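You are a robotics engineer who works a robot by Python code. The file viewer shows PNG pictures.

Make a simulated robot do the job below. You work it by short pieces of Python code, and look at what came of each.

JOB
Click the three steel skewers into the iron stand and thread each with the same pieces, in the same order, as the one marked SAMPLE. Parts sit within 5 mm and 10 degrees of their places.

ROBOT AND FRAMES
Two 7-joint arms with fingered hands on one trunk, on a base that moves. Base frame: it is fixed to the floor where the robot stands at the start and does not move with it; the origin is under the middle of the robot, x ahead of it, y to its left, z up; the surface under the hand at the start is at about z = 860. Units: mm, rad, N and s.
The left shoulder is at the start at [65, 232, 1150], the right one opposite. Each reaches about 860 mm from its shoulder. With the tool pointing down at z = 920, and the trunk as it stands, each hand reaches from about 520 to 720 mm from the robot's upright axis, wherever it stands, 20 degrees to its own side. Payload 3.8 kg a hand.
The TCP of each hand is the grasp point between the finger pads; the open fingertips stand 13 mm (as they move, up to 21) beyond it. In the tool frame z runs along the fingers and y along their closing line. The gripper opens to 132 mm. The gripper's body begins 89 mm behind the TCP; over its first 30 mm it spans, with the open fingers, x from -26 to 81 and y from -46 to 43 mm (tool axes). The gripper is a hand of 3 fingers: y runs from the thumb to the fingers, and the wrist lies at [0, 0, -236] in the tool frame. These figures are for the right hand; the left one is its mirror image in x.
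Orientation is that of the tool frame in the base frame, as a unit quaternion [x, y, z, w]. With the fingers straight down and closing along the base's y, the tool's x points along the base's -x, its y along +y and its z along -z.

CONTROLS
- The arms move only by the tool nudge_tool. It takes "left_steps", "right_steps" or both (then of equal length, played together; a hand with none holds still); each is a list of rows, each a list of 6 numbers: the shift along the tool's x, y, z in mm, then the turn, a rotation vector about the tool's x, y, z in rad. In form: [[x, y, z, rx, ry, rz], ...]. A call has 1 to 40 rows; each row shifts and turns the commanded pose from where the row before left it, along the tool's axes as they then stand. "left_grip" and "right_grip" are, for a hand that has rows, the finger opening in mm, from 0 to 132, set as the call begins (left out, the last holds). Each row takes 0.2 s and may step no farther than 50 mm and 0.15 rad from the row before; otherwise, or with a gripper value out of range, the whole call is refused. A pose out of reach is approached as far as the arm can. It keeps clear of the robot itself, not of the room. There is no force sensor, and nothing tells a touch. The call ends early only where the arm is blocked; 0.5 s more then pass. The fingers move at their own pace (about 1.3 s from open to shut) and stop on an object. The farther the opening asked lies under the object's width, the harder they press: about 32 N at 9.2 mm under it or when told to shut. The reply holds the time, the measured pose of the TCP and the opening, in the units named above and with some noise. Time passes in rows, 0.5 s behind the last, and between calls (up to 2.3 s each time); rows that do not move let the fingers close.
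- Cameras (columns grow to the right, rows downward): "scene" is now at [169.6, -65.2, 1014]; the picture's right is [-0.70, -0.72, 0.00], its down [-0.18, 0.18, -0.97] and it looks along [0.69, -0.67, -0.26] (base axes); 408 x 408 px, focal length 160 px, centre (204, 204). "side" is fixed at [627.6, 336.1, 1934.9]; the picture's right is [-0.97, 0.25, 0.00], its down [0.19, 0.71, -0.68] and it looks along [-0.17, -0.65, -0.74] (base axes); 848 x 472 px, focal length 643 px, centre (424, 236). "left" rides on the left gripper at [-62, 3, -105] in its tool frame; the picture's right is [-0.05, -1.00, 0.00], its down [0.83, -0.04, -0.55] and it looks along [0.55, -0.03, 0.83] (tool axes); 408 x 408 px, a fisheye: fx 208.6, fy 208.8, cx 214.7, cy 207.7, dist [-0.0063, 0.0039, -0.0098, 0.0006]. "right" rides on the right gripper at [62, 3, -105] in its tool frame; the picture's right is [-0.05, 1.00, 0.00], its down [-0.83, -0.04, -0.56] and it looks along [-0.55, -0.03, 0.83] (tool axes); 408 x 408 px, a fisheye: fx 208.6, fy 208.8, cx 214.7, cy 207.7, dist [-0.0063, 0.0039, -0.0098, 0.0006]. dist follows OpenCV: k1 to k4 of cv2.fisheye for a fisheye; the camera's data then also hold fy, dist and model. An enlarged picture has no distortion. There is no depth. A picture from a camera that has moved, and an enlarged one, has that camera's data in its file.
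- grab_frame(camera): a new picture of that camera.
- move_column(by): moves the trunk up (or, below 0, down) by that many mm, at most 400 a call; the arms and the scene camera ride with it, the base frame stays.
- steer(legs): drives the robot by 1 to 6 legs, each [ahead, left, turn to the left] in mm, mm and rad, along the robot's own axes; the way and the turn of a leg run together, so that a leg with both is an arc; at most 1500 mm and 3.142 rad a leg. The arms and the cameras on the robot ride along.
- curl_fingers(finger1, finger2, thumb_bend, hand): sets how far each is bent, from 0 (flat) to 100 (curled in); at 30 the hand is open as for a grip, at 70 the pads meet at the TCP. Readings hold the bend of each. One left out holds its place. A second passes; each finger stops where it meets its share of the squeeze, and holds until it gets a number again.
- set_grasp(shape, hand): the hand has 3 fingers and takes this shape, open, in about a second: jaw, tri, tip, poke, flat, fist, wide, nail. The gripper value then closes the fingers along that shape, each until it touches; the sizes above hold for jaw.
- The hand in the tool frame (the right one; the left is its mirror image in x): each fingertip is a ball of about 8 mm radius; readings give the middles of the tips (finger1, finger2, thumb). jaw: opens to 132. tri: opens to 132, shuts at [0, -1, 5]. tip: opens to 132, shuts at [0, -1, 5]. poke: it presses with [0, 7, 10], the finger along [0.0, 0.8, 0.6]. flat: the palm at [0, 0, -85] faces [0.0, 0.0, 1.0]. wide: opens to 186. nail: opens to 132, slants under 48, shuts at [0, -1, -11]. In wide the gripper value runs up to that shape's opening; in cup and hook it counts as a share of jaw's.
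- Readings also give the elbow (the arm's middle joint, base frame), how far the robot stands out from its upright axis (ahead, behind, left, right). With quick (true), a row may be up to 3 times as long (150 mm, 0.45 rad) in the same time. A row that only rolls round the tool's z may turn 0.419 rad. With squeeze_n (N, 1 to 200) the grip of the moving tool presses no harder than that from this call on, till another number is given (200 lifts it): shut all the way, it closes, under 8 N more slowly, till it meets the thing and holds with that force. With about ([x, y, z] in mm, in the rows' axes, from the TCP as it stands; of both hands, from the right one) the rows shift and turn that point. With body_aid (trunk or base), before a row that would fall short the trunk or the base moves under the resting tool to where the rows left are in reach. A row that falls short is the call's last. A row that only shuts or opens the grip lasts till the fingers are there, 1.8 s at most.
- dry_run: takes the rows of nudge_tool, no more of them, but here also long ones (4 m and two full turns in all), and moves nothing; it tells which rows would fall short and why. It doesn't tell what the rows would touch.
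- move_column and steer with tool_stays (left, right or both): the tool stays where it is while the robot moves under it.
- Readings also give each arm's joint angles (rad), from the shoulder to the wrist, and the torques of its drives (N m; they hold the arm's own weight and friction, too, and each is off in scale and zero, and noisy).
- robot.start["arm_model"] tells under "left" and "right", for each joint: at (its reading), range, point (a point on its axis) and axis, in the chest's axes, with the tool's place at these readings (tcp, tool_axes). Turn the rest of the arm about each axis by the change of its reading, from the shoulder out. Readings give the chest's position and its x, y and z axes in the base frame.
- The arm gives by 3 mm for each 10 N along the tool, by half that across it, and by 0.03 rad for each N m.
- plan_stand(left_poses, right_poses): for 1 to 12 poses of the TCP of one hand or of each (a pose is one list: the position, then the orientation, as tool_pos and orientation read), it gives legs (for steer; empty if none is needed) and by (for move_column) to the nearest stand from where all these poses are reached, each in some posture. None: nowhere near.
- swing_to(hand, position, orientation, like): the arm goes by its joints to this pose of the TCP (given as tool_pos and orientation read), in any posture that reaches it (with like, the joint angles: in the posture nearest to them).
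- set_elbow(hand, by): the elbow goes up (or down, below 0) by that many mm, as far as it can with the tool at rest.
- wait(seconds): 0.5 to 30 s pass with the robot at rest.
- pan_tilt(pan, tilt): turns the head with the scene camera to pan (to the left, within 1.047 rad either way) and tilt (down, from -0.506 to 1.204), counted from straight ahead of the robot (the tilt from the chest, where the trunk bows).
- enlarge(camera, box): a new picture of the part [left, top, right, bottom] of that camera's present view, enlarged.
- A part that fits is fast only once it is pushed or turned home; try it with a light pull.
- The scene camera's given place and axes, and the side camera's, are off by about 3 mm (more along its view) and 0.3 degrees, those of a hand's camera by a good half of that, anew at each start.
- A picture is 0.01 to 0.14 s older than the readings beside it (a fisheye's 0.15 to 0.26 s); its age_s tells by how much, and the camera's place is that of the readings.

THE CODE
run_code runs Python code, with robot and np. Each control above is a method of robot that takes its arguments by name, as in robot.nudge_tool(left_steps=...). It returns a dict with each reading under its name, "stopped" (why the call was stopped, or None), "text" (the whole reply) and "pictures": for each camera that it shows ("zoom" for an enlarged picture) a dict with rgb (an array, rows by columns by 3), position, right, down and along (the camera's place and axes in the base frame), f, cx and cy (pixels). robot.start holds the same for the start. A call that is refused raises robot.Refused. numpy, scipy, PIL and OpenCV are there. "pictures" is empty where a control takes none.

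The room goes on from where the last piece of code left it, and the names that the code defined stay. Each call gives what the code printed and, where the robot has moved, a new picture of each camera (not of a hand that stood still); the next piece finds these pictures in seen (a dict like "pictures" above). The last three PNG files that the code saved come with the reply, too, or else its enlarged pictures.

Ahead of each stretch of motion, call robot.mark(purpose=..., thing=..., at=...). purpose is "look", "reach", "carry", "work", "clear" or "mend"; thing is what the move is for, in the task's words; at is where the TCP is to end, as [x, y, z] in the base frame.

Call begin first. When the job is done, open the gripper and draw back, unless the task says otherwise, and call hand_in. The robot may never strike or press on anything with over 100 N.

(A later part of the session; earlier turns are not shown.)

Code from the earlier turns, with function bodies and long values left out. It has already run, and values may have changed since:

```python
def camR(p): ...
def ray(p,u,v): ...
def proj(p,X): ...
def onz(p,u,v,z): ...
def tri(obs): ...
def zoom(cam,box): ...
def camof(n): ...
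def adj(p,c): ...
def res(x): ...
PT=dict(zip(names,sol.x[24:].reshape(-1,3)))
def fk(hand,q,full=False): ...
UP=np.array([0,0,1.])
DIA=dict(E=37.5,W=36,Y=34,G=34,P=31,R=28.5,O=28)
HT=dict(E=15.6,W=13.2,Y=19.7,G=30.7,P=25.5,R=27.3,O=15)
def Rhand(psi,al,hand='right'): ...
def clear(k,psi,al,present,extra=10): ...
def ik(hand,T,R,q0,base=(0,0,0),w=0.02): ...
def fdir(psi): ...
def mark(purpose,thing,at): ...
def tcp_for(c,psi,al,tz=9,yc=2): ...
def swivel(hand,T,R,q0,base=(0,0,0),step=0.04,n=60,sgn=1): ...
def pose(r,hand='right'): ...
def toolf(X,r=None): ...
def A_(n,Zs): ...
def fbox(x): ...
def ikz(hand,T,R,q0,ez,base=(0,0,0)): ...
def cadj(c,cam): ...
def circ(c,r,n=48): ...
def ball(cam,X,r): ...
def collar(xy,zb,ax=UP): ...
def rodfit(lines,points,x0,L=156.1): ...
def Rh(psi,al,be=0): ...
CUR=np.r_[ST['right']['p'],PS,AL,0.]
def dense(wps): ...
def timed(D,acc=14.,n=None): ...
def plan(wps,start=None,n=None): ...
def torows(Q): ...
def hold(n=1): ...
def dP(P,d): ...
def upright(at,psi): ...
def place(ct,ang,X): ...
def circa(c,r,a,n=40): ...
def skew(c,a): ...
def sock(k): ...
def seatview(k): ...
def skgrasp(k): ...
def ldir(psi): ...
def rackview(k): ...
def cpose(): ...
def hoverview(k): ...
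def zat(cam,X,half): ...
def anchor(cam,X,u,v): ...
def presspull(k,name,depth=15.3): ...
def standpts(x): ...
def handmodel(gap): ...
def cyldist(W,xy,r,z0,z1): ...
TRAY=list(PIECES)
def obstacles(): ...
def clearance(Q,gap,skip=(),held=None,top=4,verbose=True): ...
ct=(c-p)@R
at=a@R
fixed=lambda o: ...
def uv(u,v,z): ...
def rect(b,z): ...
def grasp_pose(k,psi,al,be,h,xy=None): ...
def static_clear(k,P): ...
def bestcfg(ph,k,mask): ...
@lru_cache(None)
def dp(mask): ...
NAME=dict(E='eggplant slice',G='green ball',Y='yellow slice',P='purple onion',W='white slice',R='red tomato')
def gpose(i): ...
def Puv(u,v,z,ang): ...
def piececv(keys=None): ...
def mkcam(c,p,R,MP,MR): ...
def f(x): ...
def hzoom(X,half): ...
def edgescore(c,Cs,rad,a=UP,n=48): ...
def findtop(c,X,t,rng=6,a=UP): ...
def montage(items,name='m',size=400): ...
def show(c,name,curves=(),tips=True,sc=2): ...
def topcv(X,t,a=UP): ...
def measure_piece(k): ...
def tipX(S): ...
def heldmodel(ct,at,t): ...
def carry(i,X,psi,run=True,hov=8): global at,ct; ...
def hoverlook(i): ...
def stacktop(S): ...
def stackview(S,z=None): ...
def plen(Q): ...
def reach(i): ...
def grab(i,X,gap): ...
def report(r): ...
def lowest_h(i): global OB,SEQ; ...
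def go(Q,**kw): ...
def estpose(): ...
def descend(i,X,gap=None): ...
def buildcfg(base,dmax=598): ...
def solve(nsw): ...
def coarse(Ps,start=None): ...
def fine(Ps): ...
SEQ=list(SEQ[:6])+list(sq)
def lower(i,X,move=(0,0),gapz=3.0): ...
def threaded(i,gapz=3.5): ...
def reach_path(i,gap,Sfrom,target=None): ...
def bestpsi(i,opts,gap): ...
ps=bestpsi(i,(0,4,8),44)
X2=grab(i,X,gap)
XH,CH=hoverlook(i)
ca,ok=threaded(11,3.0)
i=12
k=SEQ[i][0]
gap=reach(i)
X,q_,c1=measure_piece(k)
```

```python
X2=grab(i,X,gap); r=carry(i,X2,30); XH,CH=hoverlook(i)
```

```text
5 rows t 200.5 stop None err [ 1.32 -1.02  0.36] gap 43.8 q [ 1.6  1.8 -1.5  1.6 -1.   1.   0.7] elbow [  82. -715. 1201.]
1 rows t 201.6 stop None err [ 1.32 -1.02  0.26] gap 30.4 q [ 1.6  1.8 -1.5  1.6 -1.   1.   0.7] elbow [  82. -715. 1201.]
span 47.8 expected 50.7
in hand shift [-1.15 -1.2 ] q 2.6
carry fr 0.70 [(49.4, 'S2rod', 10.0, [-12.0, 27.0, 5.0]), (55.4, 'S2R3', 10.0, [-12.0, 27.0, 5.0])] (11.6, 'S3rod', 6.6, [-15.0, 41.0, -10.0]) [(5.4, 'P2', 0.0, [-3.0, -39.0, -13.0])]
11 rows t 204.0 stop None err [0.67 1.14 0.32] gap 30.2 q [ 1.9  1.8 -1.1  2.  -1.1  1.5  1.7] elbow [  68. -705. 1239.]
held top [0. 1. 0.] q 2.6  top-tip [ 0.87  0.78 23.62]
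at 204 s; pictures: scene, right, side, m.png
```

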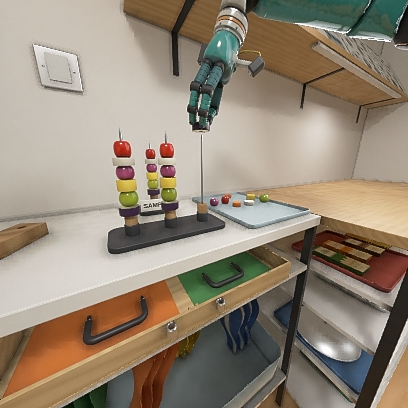

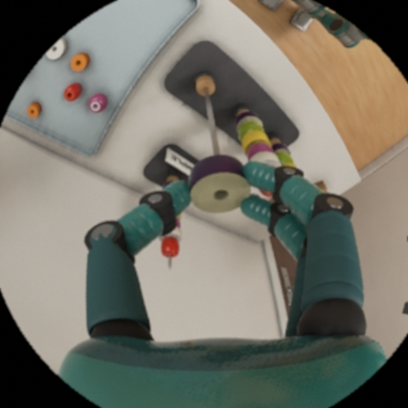

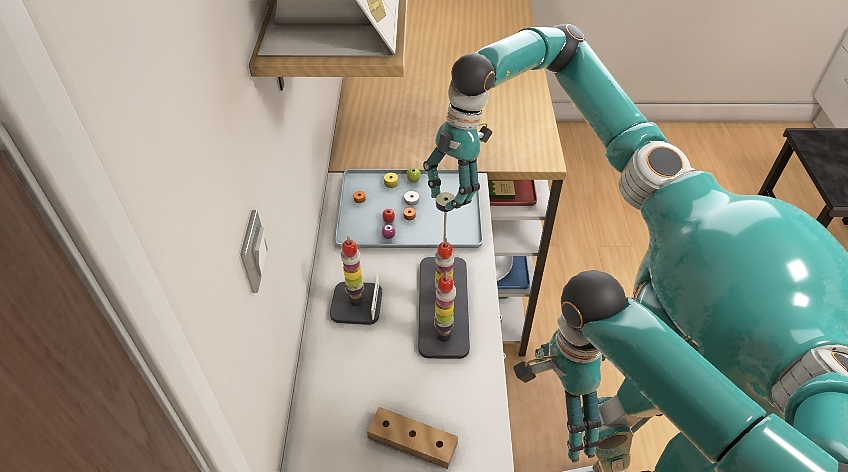

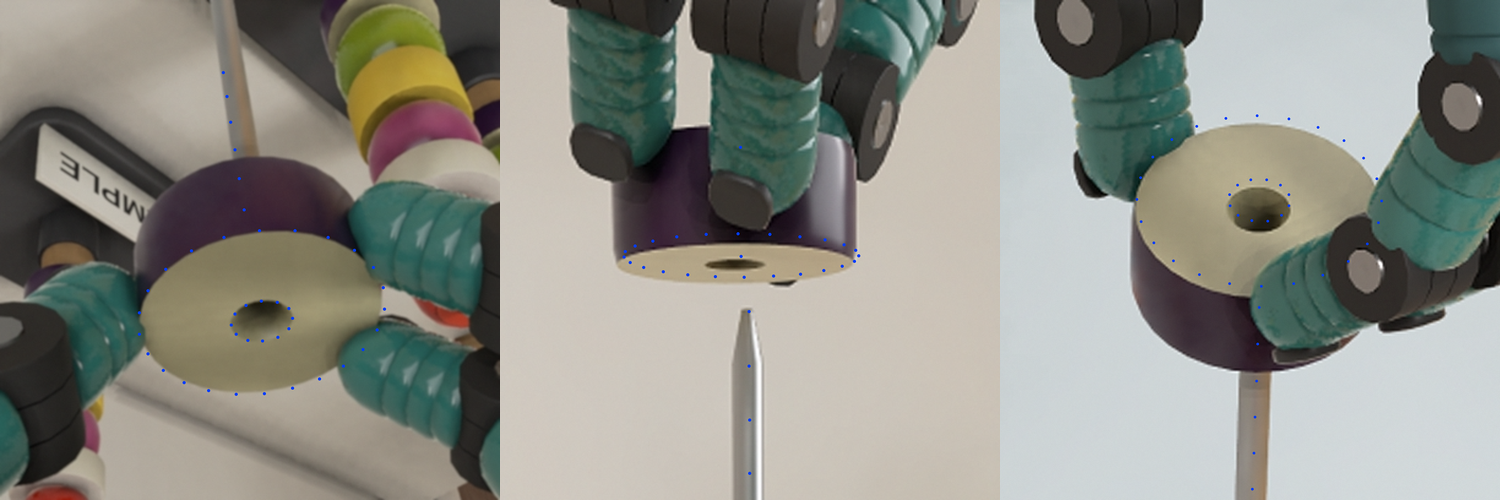

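```python
def carry(i,X,psi,hov=8):
    global ct,at
    k,cfg,_,S=SEQ[i]; t=k[0]; p,R=cpose(); ct=(X-p)@R; at=UP@R
    if k in TRAY: TRAY.remove(k)
    ang=np.array([psi,CUR[4],CUR[5]]); Ph=place(ct-at*HT[t],ang,tipX(S)+hov*UP+[-0.3,-1.0,0])
    d=(Ph-CUR)[:3]*[1,1,0]; L=np.linalg.norm(d); d/=L; best=None
    for fr in np.arange(0.7,-0.01,-0.05):
        top=np.r_[CUR[:2]+d[:2]*L*fr,Ph[2]+9,CUR[3:]+(ang-CUR[3:])*max(0.5,fr)]
        Q=plan([(dP(CUR,42*UP),(14,30),20),(top,(70,70),45),(dP(Ph,7*UP),(25,5),40),(Ph,0,12)])
        cl=clearance(Q,DIA[t],held=heldmodel(ct,at,t),verbose=False); far=[c for c in cl if c[1] not in TRAY and c[1]!=S+'rod']
        own=[c for c in clearance(Q[:-2],DIA[t],held=heldmodel(ct,at,t),verbose=False) if c[1]==S+'rod'][0]
        if far[0][0]>14 and own[0]>14: best=Q; break
    print('carry fr %.2f'%fr,far[0][:3],own[:3]); assert best is not None
    mark('carry',NAME[t],Ph[:3]); return go(best,post=1)
r=lower(12,XH,move=(-0.8,-1.7),gapz=3.0); ca,ok=threaded(12,3.0); assert ok
i=13; k=SEQ[i][0]; lowest_h(i); gap=reach(i)
X,q_,c1=measure_piece(k)
montage([(ca,[],0),(stackview('S3'),[],0),(c1,topcv(X,k[0]),0)],size=330)
```

```text
clearance [(24.0, 'S2W3', 6.8, [-15.0, 41.0, -10.0])]
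11 rows t 206.7 stop None err [ 0.57  1.34 -1.06] gap 30.0 q [ 1.7  1.8 -1.4  2.2 -1.4  1.   1.7] elbow [  68. -714. 1220.]
on rod: offset [ 0.  -0.5] q 2.6 z err -1.1
('G2', ('t', 50, 16.35, 571), 7.2, 'S3')
reach [(24.5, 'S2G1', 0.0), (18.7, 'G2', 8.0), (3.7, 'S3E3', 0.0)]
15 rows t 210.4 stop None err [2.48 0.02 0.7 ] gap 39.3 q [ 1.6  1.8 -1.7  1.  -0.8  1.4  0.1] elbow [  76. -717. 1204.]
G2 found at offset [-2.35 -1.  ] quality 1.9
at 210 s; pictures: scene, right, side, m.png
```

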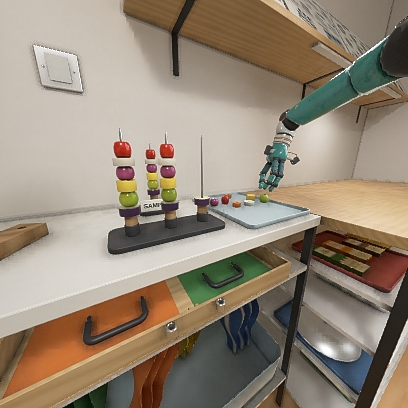

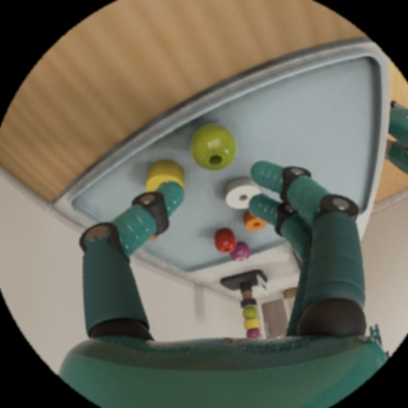

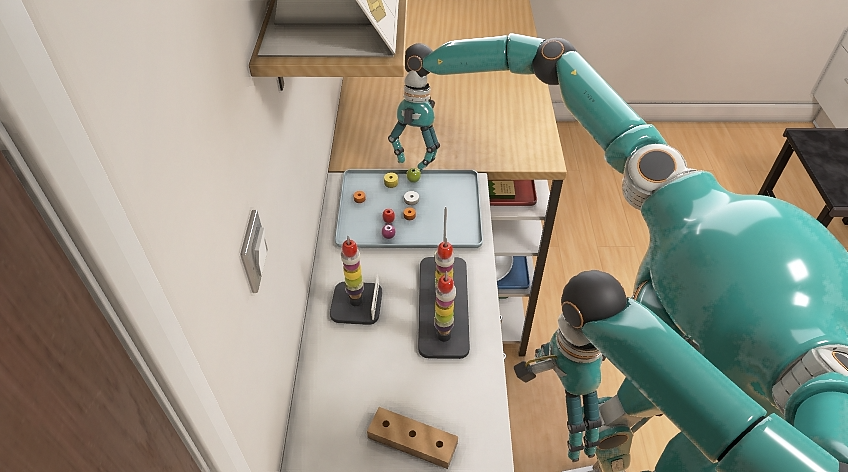

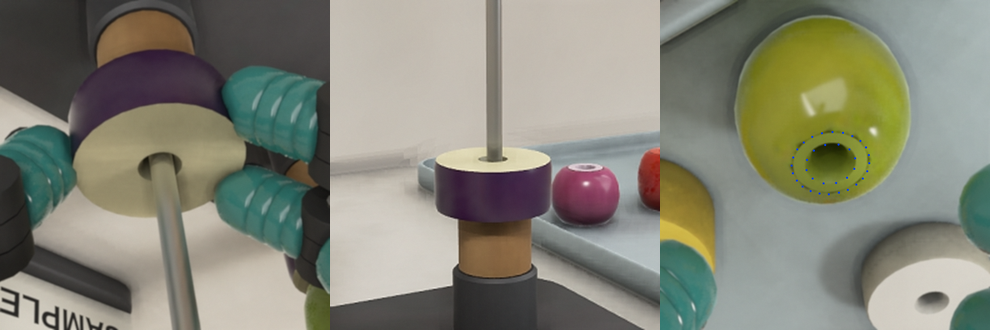

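```python
X2=grab(i,X,gap); r=carry(i,X2,30); XH,CH=hoverlook(i)
```

```text
4 rows t 211.7 stop None err [ 1.91 -0.12  0.01] gap 39.3 q [ 1.5  1.8 -1.7  1.  -0.7  1.3  0.1] elbow [  83. -716. 1194.]
1 rows t 212.9 stop None err [ 1.81 -0.42  0.01] gap 24.5 q [ 1.5  1.8 -1.7  1.  -0.7  1.3  0.1] elbow [  83. -716. 1194.]
span 42.5 expected 46.9
in hand shift [ 0.2 -0.3] q 1.9
carry fr 0.70 (53.9, 'S2rod', 13.0) (22.7, 'S3rod', 11.0)
14 rows t 215.9 stop None err [ 0.07 -0.04 -0.59] gap 24.4 q [ 2.   1.8 -1.2  2.  -1.1  1.5  1.7] elbow [  68. -710. 1242.]
held top [-0.15  0.2   0.  ] q 1.7  top-tip [ 0.65 -0.9  38.71]
at 216 s; pictures: scene, right, side, m.png
```

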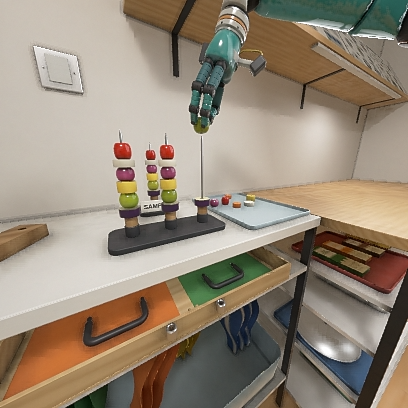

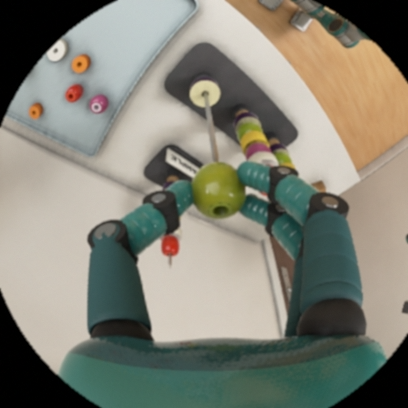

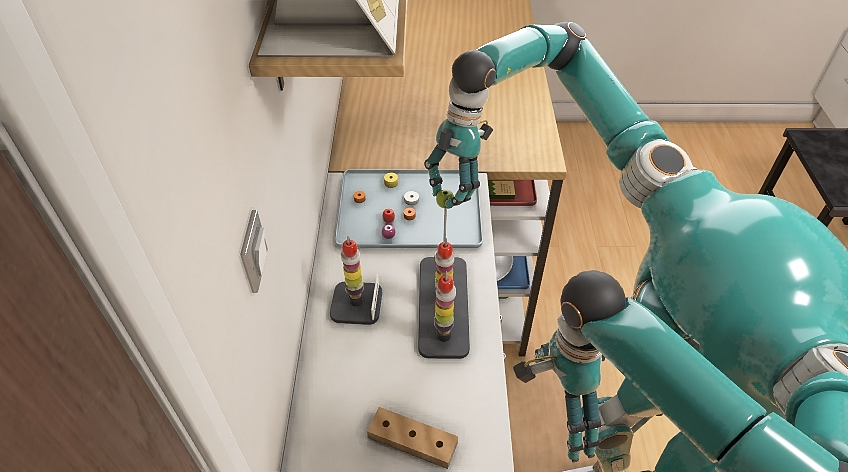

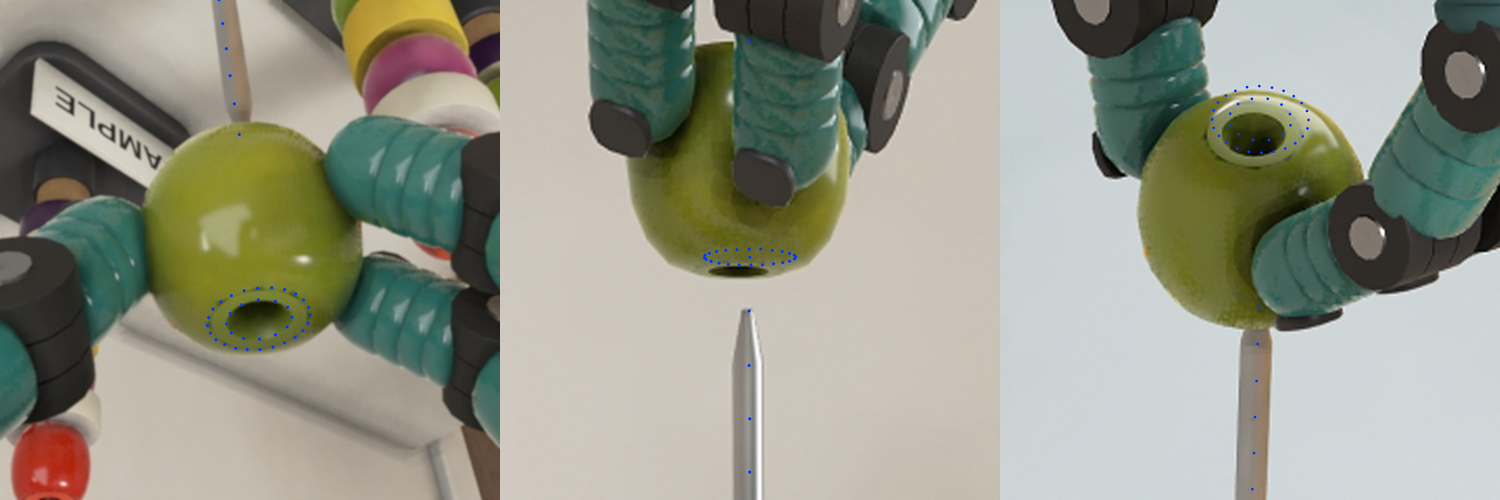

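```python
r=lower(13,XH,move=(-1.5,-0.4),gapz=4.0); ca,ok=threaded(13,4.0); assert ok
i=14; k=SEQ[i][0]; gap=reach(i)
X,q_,c1=measure_piece(k)
montage([(ca,[],0),(stackview('S3'),[],0),(c1,topcv(X,k[0]),0)],size=330)
```

```text
clearance [(25.8, 'S2W3', 6.8, [-15.0, 39.0, -10.0])]
10 rows t 218.3 stop None err [ 0.27 -0.64  0.12] gap 24.4 q [ 1.7  1.9 -1.3  2.2 -1.3  1.1  1.7] elbow [  64. -714. 1225.]
on rod: offset [-1.2  -1.35] q 1.8 z err 0.1
reach [(25.9, 'S2Y3', 0.0), (16.3, 'S3G2', 0.0), (2.3, 'S3G2', 0.2)]
16 rows t 222.5 stop None err [2.25 0.49 0.2 ] gap 39.0 q [ 1.6  1.7 -1.6  1.  -0.8  1.3  0.5] elbow [ 101. -710. 1194.]
Y1 found at offset [-2.65 -0.15] quality 3.3
at 223 s; pictures: scene, right, side, m.png
```

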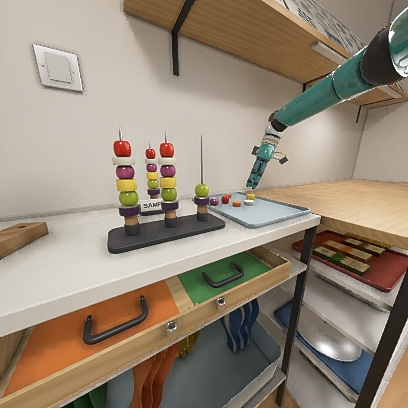

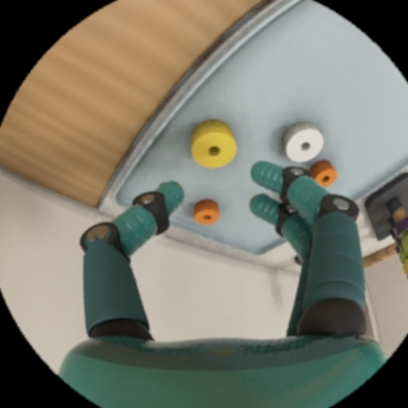

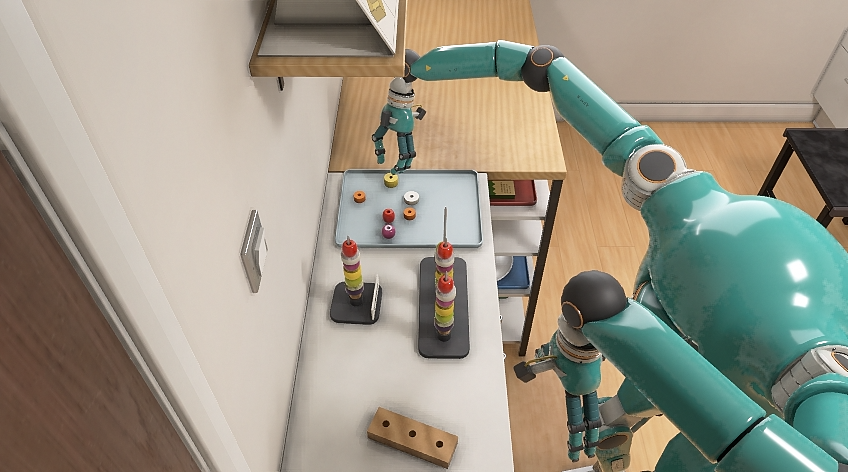

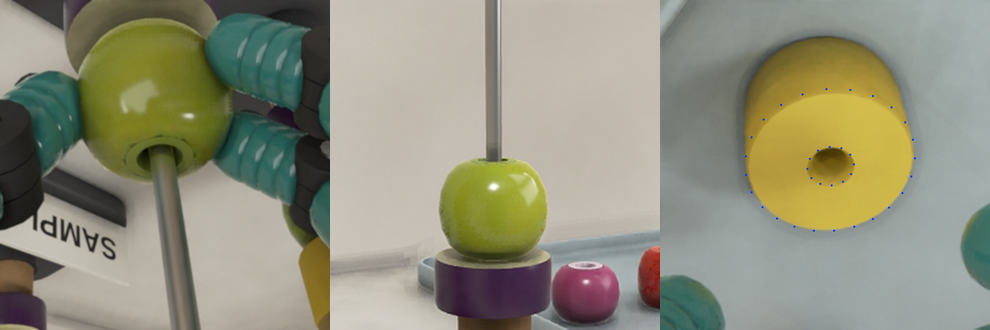

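```python
X2=grab(i,X,gap); r=carry(i,X2,30); XH,CH=hoverlook(i)
```

```text
5 rows t 223.9 stop None err [3.07 0.24 0.63] gap 39.0 q [ 1.5  1.7 -1.7  1.  -0.7  1.2  0.5] elbow [ 104. -709. 1182.]
1 rows t 225.0 stop None err [3.07 0.24 0.63] gap 23.7 q [ 1.5  1.7 -1.7  1.  -0.7  1.2  0.5] elbow [ 105. -712. 1184.]
span 43.9 expected 46.9
in hand shift [0.35 0.15] q 2.4
carry fr 0.70 (52.0, 'S2rod', 13.0) (21.1, 'S3rod', 11.0)
14 rows t 227.9 stop None err [0.33 0.19 1.73] gap 24.2 q [ 2.   1.8 -1.2  2.  -1.1  1.4  1.7] elbow [  68. -708. 1241.]
held top [0.65 1.85 0.  ] q 2.3  top-tip [ 1.88  1.05 27.98]
at 228 s; pictures: scene, right, side, m.png
```

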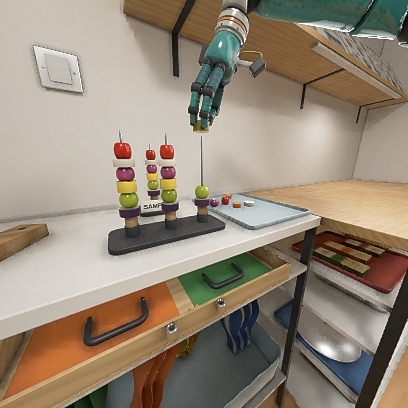

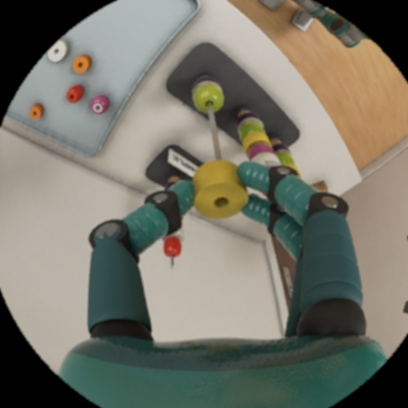

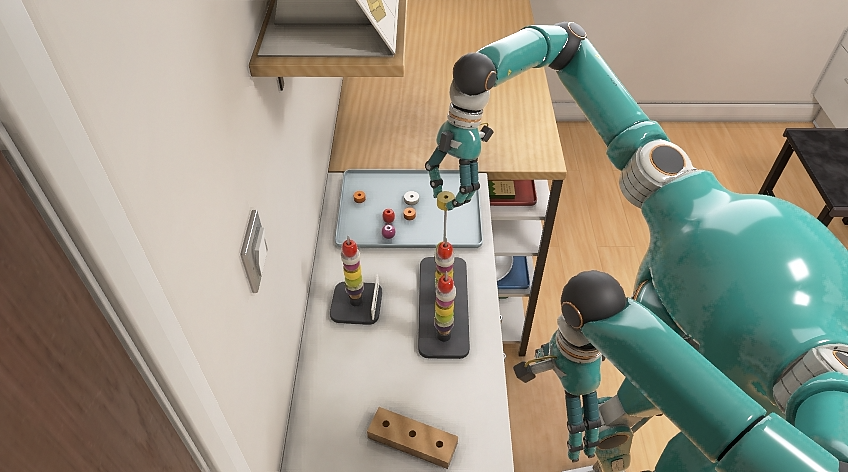

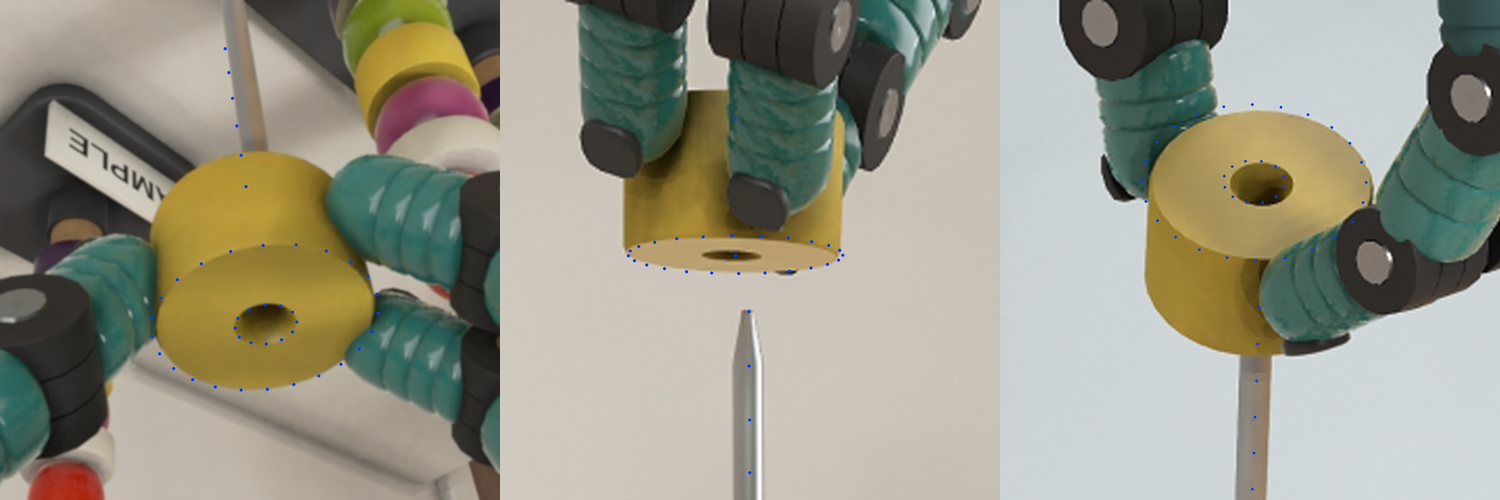

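```python
r=lower(14,XH,move=(-0.5,-2.5),gapz=2.5); ca,ok=threaded(14,2.5); assert ok
i=15; k=SEQ[i][0]; lowest_h(i); gap=reach(i)
X,q_,c1=measure_piece(k)
montage([(ca,[],0),(stackview('S3'),[],0),(c1,topcv(X,k[0]),0)],size=330)
```

```text
clearance [(26.9, 'S2W3', 6.9, [-15.0, 39.0, -10.0])]
9 rows t 230.1 stop None err [0.83 0.99 0.91] gap 24.2 q [ 1.7  1.9 -1.3  2.1 -1.3  1.1  1.7] elbow [  58. -712. 1227.]
on rod: offset [ 1.5  -1.35] q 2.3 z err 0.9
('P2', ('t', 45, 13.75, 516), 6.2, 'S3')
reach [(27.6, 'S2W3', 0.0), (18.8, 'S3Y1', 0.0), (1.5, 'S3Y1', 0.0)]
14 rows t 233.9 stop None err [ 1.27 -0.34 -0.3 ] gap 37.9 q [ 1.7  1.7 -1.5  1.4 -1.   1.2  0.8] elbow [ 119. -700. 1201.]
P2 found at offset [-1.7 -0.5] quality 2.3
at 234 s; pictures: scene, right, side, m.png
```

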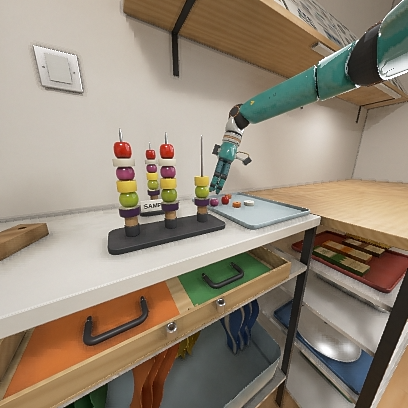

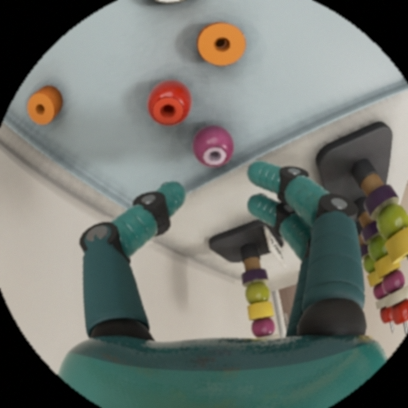

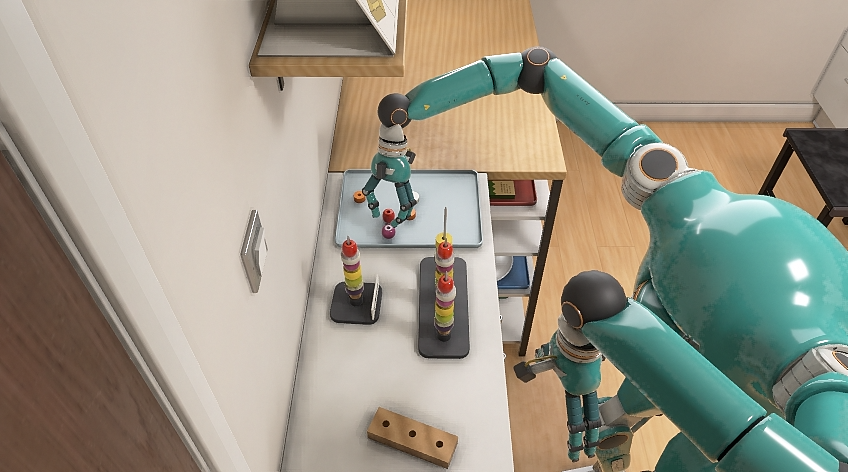

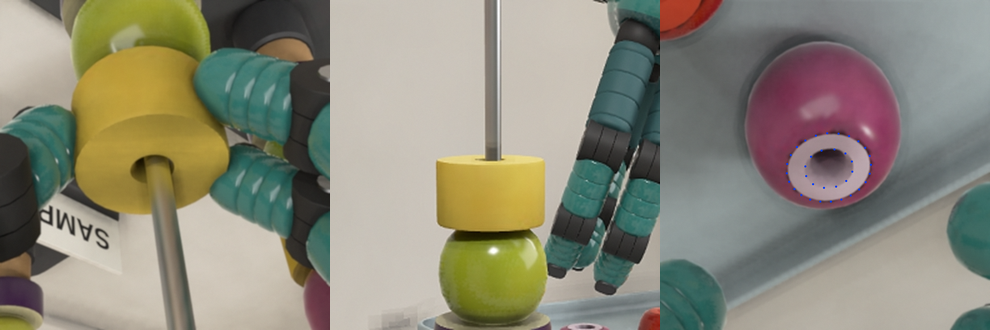

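```python
X2=grab(i,X,gap); r=carry(i,X2,30); XH,CH=hoverlook(i)
```

```text
5 rows t 235.3 stop None err [0.73 0.45 0.81] gap 37.9 q [ 1.6  1.6 -1.5  1.4 -1.   1.1  0.8] elbow [ 122. -701. 1190.]
1 rows t 236.4 stop None err [0.73 0.35 1.31] gap 24.1 q [ 1.6  1.6 -1.5  1.4 -1.   1.1  0.8] elbow [ 122. -701. 1190.]
span 40.5 expected 43.7
in hand shift [-0.65 -0.65] q 1.8
carry fr 0.70 (52.9, 'S2rod', 11.0) (18.7, 'S3rod', 8.6)
12 rows t 239.2 stop None err [-0.16 -0.71  0.16] gap 24.4 q [ 2.   1.8 -1.2  2.  -1.1  1.5  1.7] elbow [  68. -706. 1244.]
held top [0.15 0.15 0.  ] q 1.9  top-tip [ 0.3  -0.89 33.67]
at 239 s; pictures: scene, right, side, m.png
```

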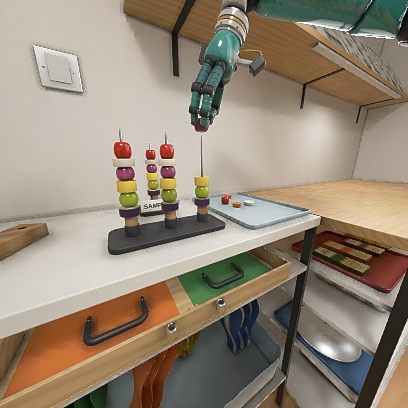

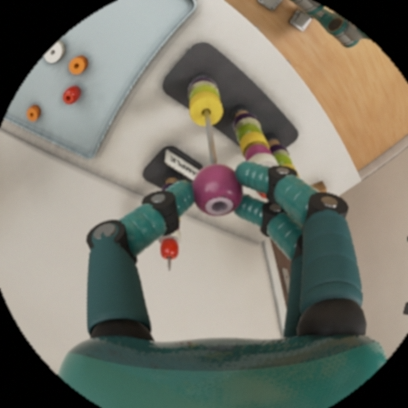

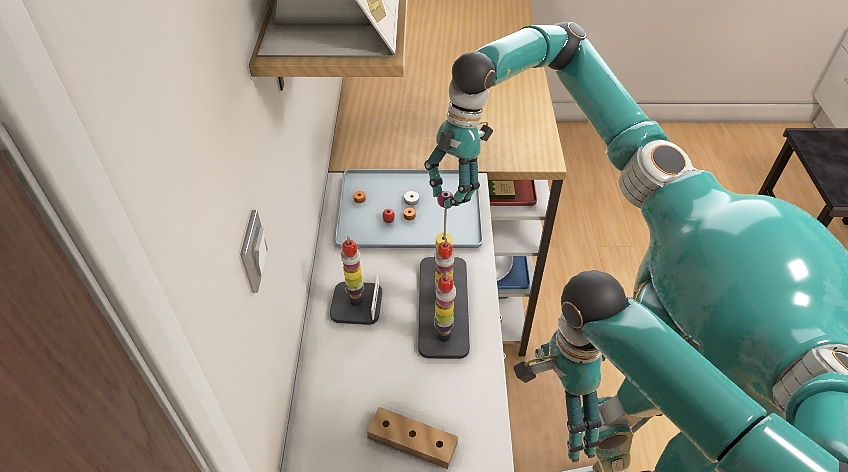

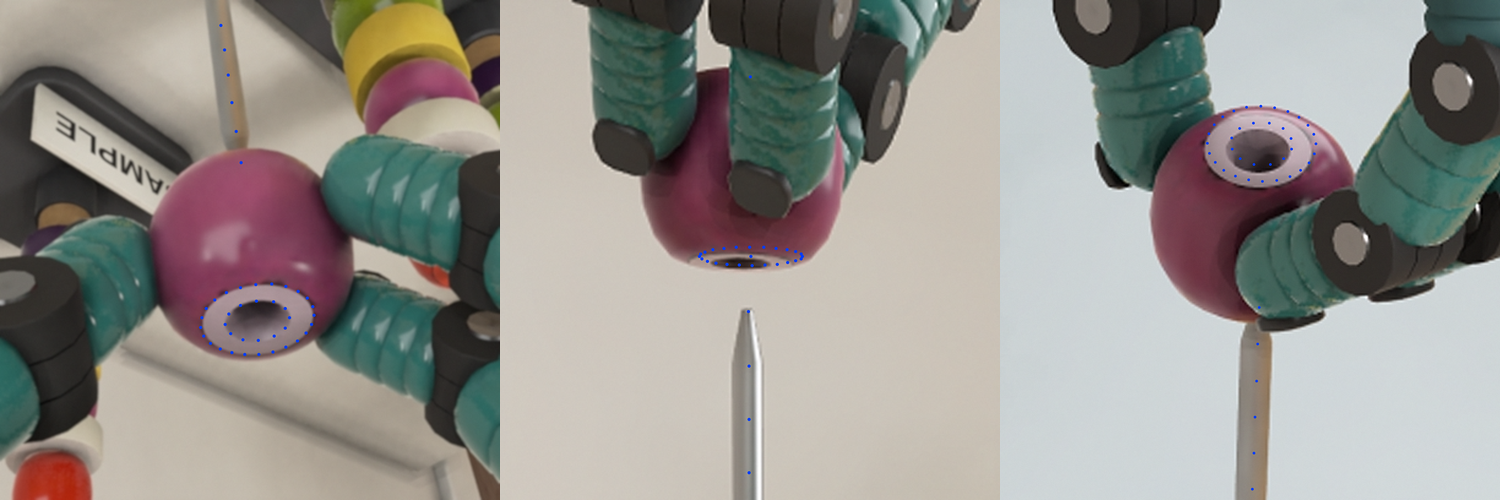

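```python
r=lower(15,XH,move=(-0.8,-0.65),gapz=3.0); ca,ok=threaded(15,3.0); assert ok
i=16; k=SEQ[i][0]; gap=reach(i)
X,q_,c1=measure_piece(k)
montage([(ca,[],0),(stackview('S3'),[],0),(c1,topcv(X,k[0]),0)],size=330)
```

```text
clearance [(25.5, 'S2W3', 7.9, [-15.0, 38.0, -10.0])]
8 rows t 241.3 stop None err [-0.16 -0.66  0.64] gap 24.4 q [ 1.8  1.9 -1.3  2.1 -1.2  1.2  1.7] elbow [  57. -713. 1232.]
on rod: offset [-0.65 -1.5 ] q 2.0 z err 0.6
reach [(23.8, 'S2W3', 0.0), (19.0, 'S3P2', 0.0), (5.2, 'S3P2', 0.2)]
14 rows t 245.0 stop None err [ 2.19 -0.76  0.4 ] gap 42.6 q [ 1.7  1.8 -1.5  1.4 -1.3  1.4  0.9] elbow [  92. -709. 1212.]
W1 found at offset [-1.85 -1.15] quality 3.8
at 245 s; pictures: scene, right, side, m.png
```

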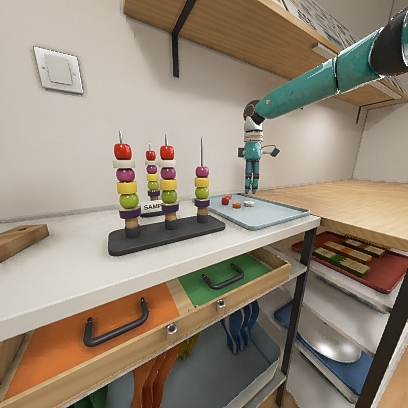

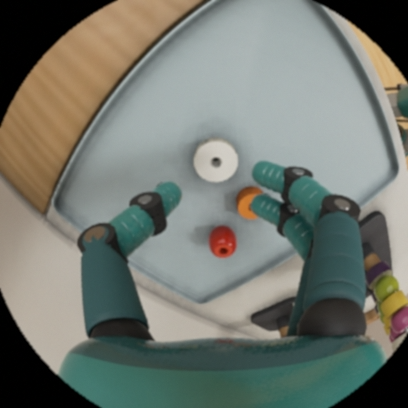

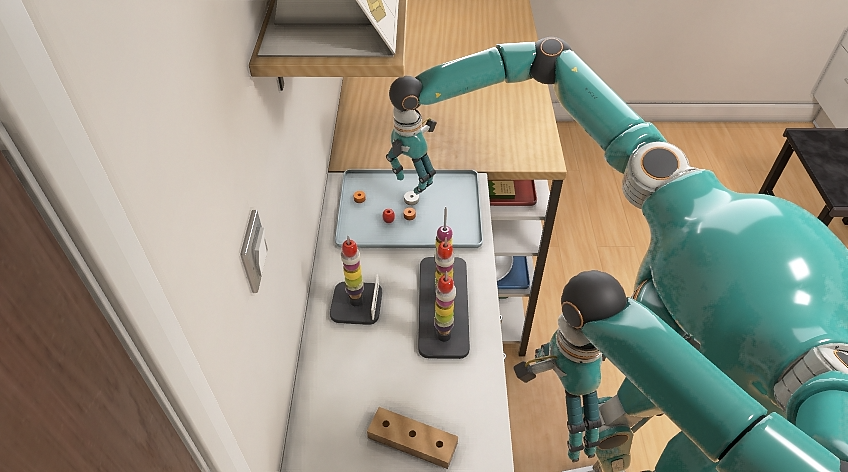

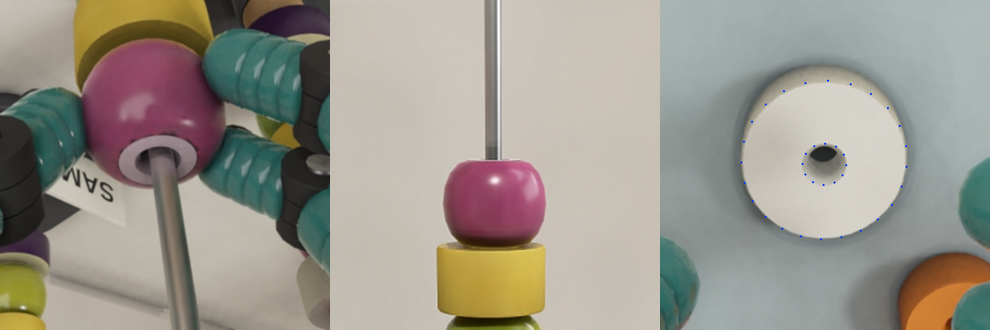

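```python
X2=grab(i,X,gap); r=carry(i,X2,35); XH,CH=hoverlook(i)
OB=obstacles(); print([(ps,round(min(static_clear('R1',grasp_pose('R1',ps,19,4.5,14.7)).values()),1)) for ps in(-5,5,15,20,25,30,35)])
```

```text
5 rows t 246.4 stop None err [2.4  0.78 0.87] gap 42.6 q [ 1.6  1.7 -1.6  1.4 -1.2  1.3  0.9] elbow [  99. -711. 1204.]
1 rows t 247.5 stop None err [2.4  0.68 1.27] gap 28.0 q [ 1.6  1.7 -1.6  1.4 -1.2  1.3  0.9] elbow [  99. -711. 1204.]
span 44.8 expected 49.1
in hand shift [ 0.15 -0.35] q 2.7
carry fr 0.70 (47.1, 'S2rod', 12.0) (16.7, 'S3rod', 9.8)
13 rows t 250.5 stop None err [-0.05  0.7   0.18] gap 28.0 q [ 2.1  1.6 -1.3  1.8 -1.2  1.8  1.7] elbow [ 140. -677. 1254.]
held top [0.3 1.  0. ] q 2.1  top-tip [ 1.22  0.24 21.44]
[(-5, 26.3), (5, 21.6), (15, 16.9), (20, 14.2), (25, 11.5), (30, 8.5), (35, 5.8)]
at 251 s; pictures: scene, right, side, m.png
```

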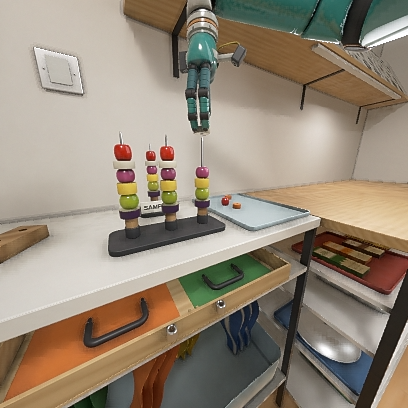

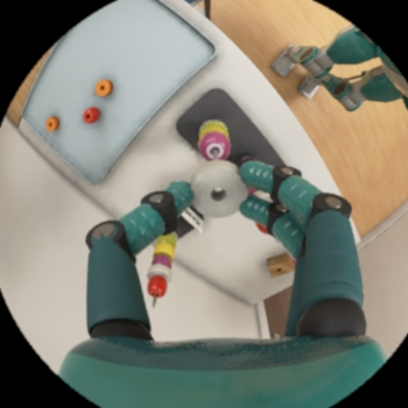

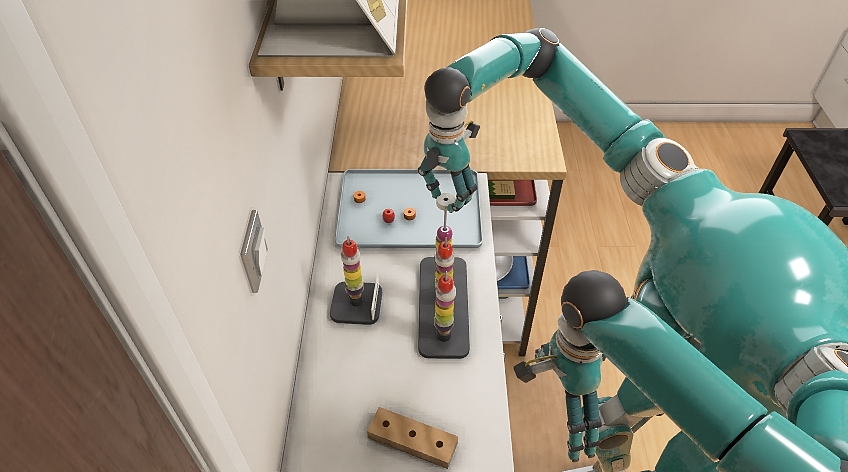

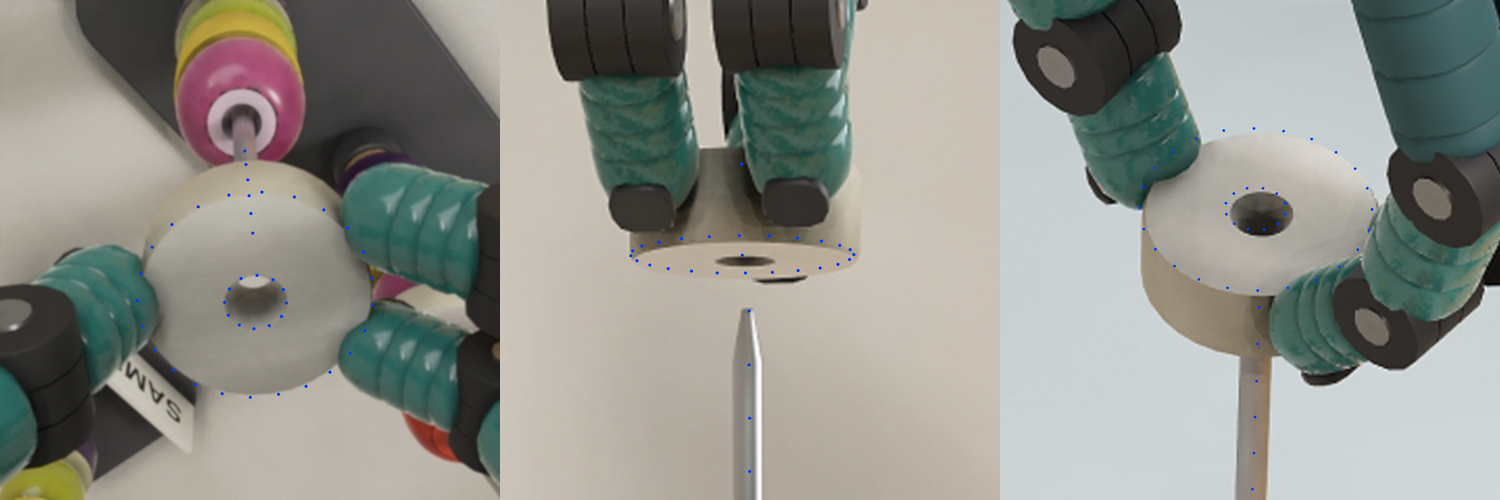

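```python
r=lower(16,XH,move=(0.2,-0.6),gapz=3.0); ca,ok=threaded(16,3.0); assert ok
i=17; SEQ[i]=('R1',('t',25,14.7,500),11.5,'S3'); k='R1'; gap=reach(i)
X,q_,c1=measure_piece(k)
montage([(ca,[],0),(stackview('S3'),[],0),(c1,topcv(X,k[0]),0)],size=330)
```

```text
clearance [(24.6, 'S2W3', 7.0, [-15.0, 40.0, -10.0])]
7 rows t 252.3 stop None err [ 0.75 -1.6   1.02] gap 28.0 q [ 2.   1.6 -1.4  1.9 -1.2  1.6  1.7] elbow [ 138. -684. 1238.]
on rod: offset [ 1.  -0.5] q 2.2 z err 1.0
reach [(24.3, 'S2W3', 0.0), (21.1, 'S3W1', 0.2), (3.6, 'S3W1', 0.0)]
14 rows t 256.1 stop None err [ 1.28 -1.3   1.3 ] gap 38.5 q [ 1.7  1.7 -1.6  1.4 -1.   1.1  1.1] elbow [  94. -711. 1210.]
R1 found at offset [0.15 1.  ] quality 2.1
at 256 s; pictures: scene, right, side, m.png
```

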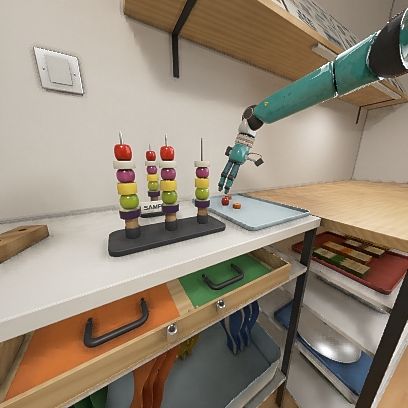

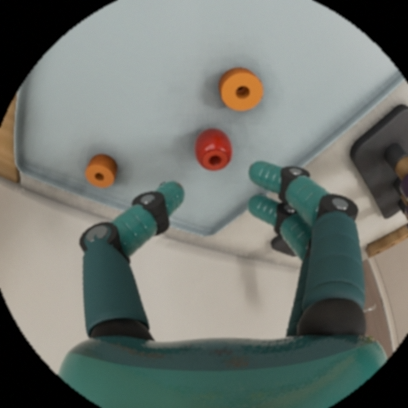

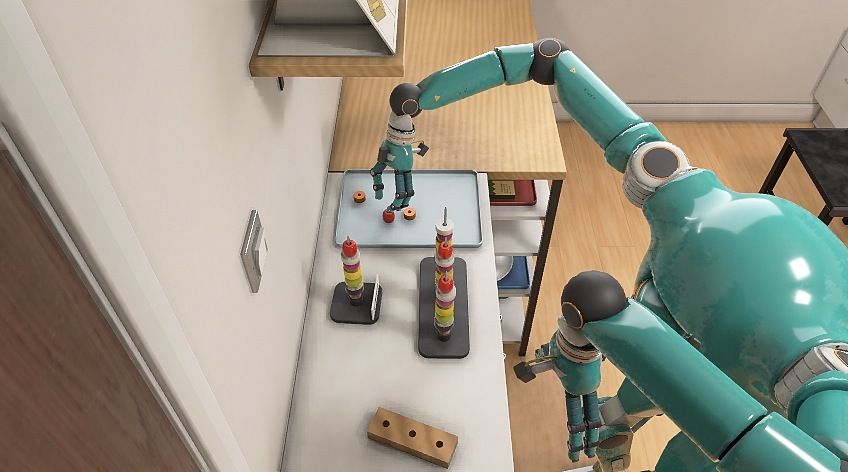

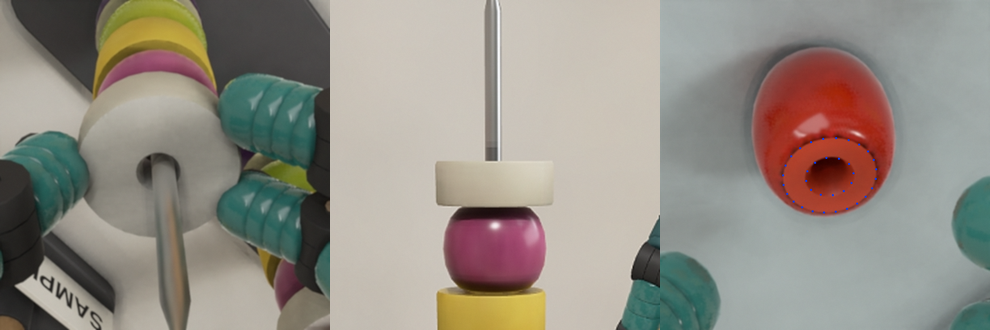

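```python
X2=grab(i,X,gap); r=carry(i,X2,25); XH,CH=hoverlook(i)
```

```text
5 rows t 257.5 stop None err [ 1.49  0.74 -0.54] gap 34.7 q [ 1.6  1.7 -1.6  1.4 -1.   1.   1. ] elbow [  99. -709. 1198.]
1 rows t 258.6 stop None err [ 1.49  0.64 -0.04] gap 20.9 q [ 1.6  1.7 -1.6  1.4 -1.   1.   1. ] elbow [ 102. -708. 1200.]
span 37.6 expected 41.0
in hand shift [-2.  0.] q 2.3
carry fr 0.70 (53.4, 'S2rod', 11.0) (21.5, 'S3rod', 8.9)
12 rows t 261.3 stop None err [ 1.48 -1.45  0.05] gap 19.4 q [ 1.9  1.8 -1.2  2.  -1.1  1.4  1.8] elbow [  68. -710. 1246.]
held top [-0.15  0.    0.  ] q 1.8  top-tip [ 0.55 -1.24 35.37]
at 261 s; pictures: scene, right, side, m.png
```

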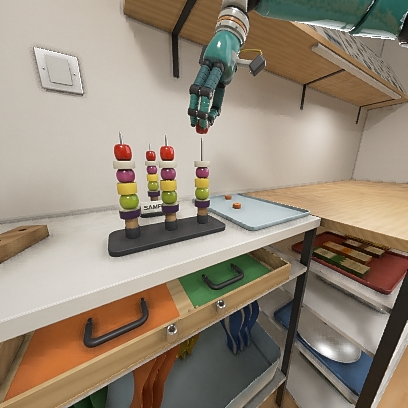

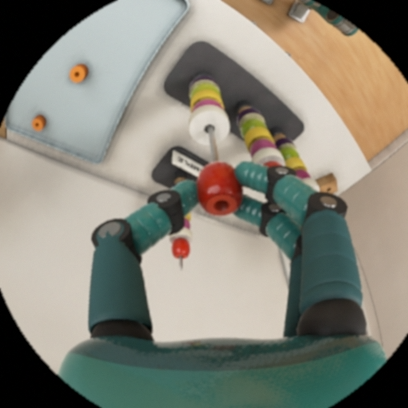

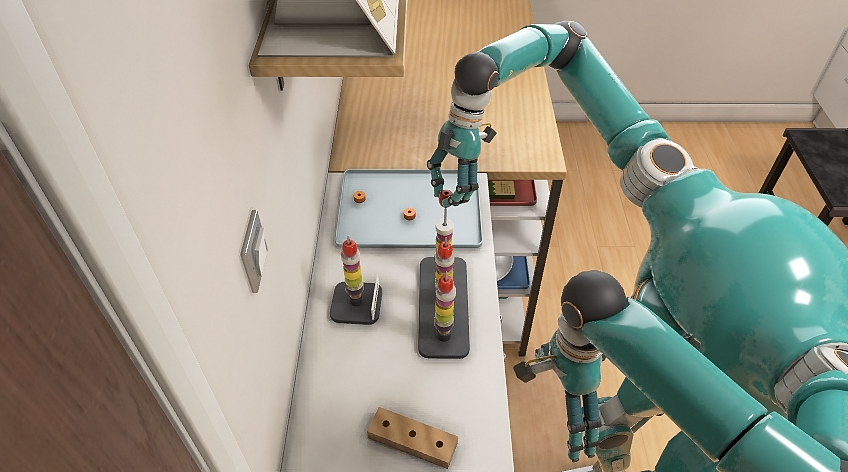

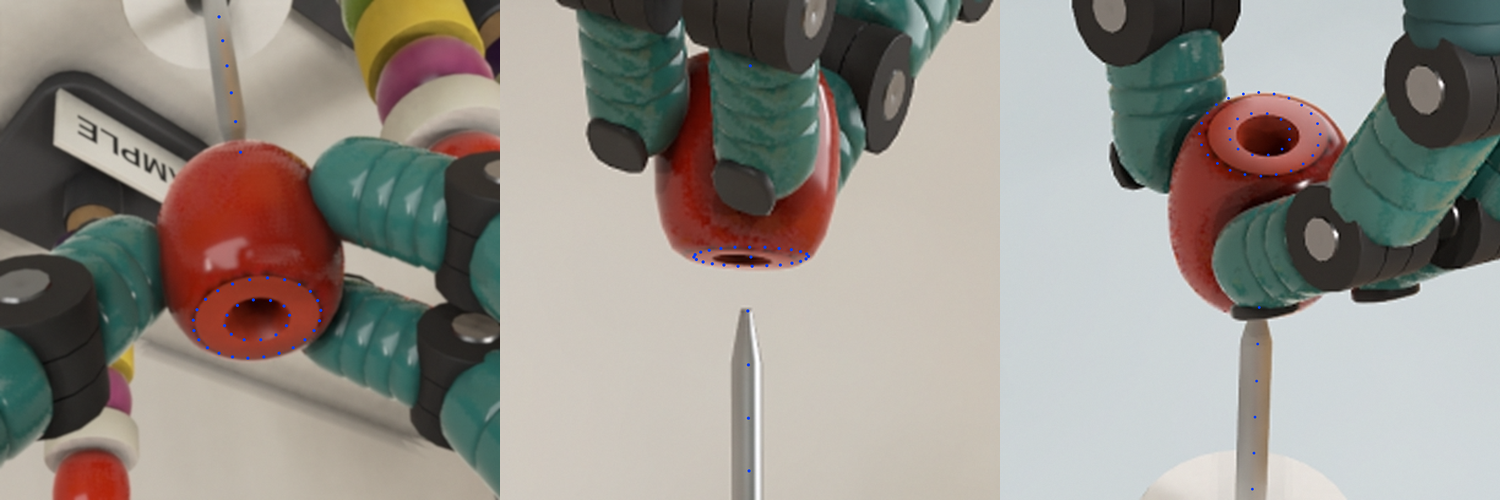

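```python
r=lower(17,XH,move=(0.4,-0.7),gapz=3.0); ca,ok=threaded(17,3.0); assert ok
end=np.r_[CUR[:3]+[-95,-105,95],20,12,2]
Q=plan([(dP(CUR,18*UP-8*fdir(25)),(7,14),16),(dP(CUR,50*UP-60*fdir(25)),30,32),(end,0,40)])
cl=clearance(Q,90,top=4); assert cl[0][0]>6
mark('clear','threaded skewers',end[:3]); r=go(Q,grip=90,pre=2,post=3)
rods=[tipX(S)-np.outer(np.linspace(0,156,8),UP) for S in('S1','S2','S3')]
za=cadj(zoom('scene',[100,120,230,260]),'scene'); zb=zat('side',np.array([430,-520,930.]),100)
show(za,'final_scene',rods,sc=2); show(zb,'final_side',[circ(PT[k],14,16) for k in('O1','O2')]+[PT['stip'][None]]+[tipX(S)[None] for S in('S1','S2','S3')],sc=1)
```

```text
clearance [(28.3, 'S2R3', 6.0, [-15.0, 37.0, -10.0])]
6 rows t 262.9 stop None err [ 0.48  0.65 -0.08] gap 19.5 q [ 1.8  1.9 -1.2  2.1 -1.2  1.3  1.8] elbow [  59. -710. 1235.]
on rod: offset [ 0.65 -1.65] q 1.8 z err -0.1
clearance [(18.6, 'S2R3', 0.0, [-12.0, 53.0, 5.0]), (26.1, 'S2W3', 0.0, [-12.0, 53.0, 5.0]), (28.1, 'S3R1', 0.8, [-12.0, 53.0, 5.0]), (29.1, 'S3W1', 0.0, [12.0, 53.0, 5.0])]
13 rows t 267.1 stop None err [ 0.48 -1.35  0.02] gap 89.0 q [ 2.   2.1 -1.1  2.  -1.1  1.7  1.6] elbow [ -28. -718. 1243.]
at 267 s; pictures: scene, right, side, final_scene.png, final_side.png
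```

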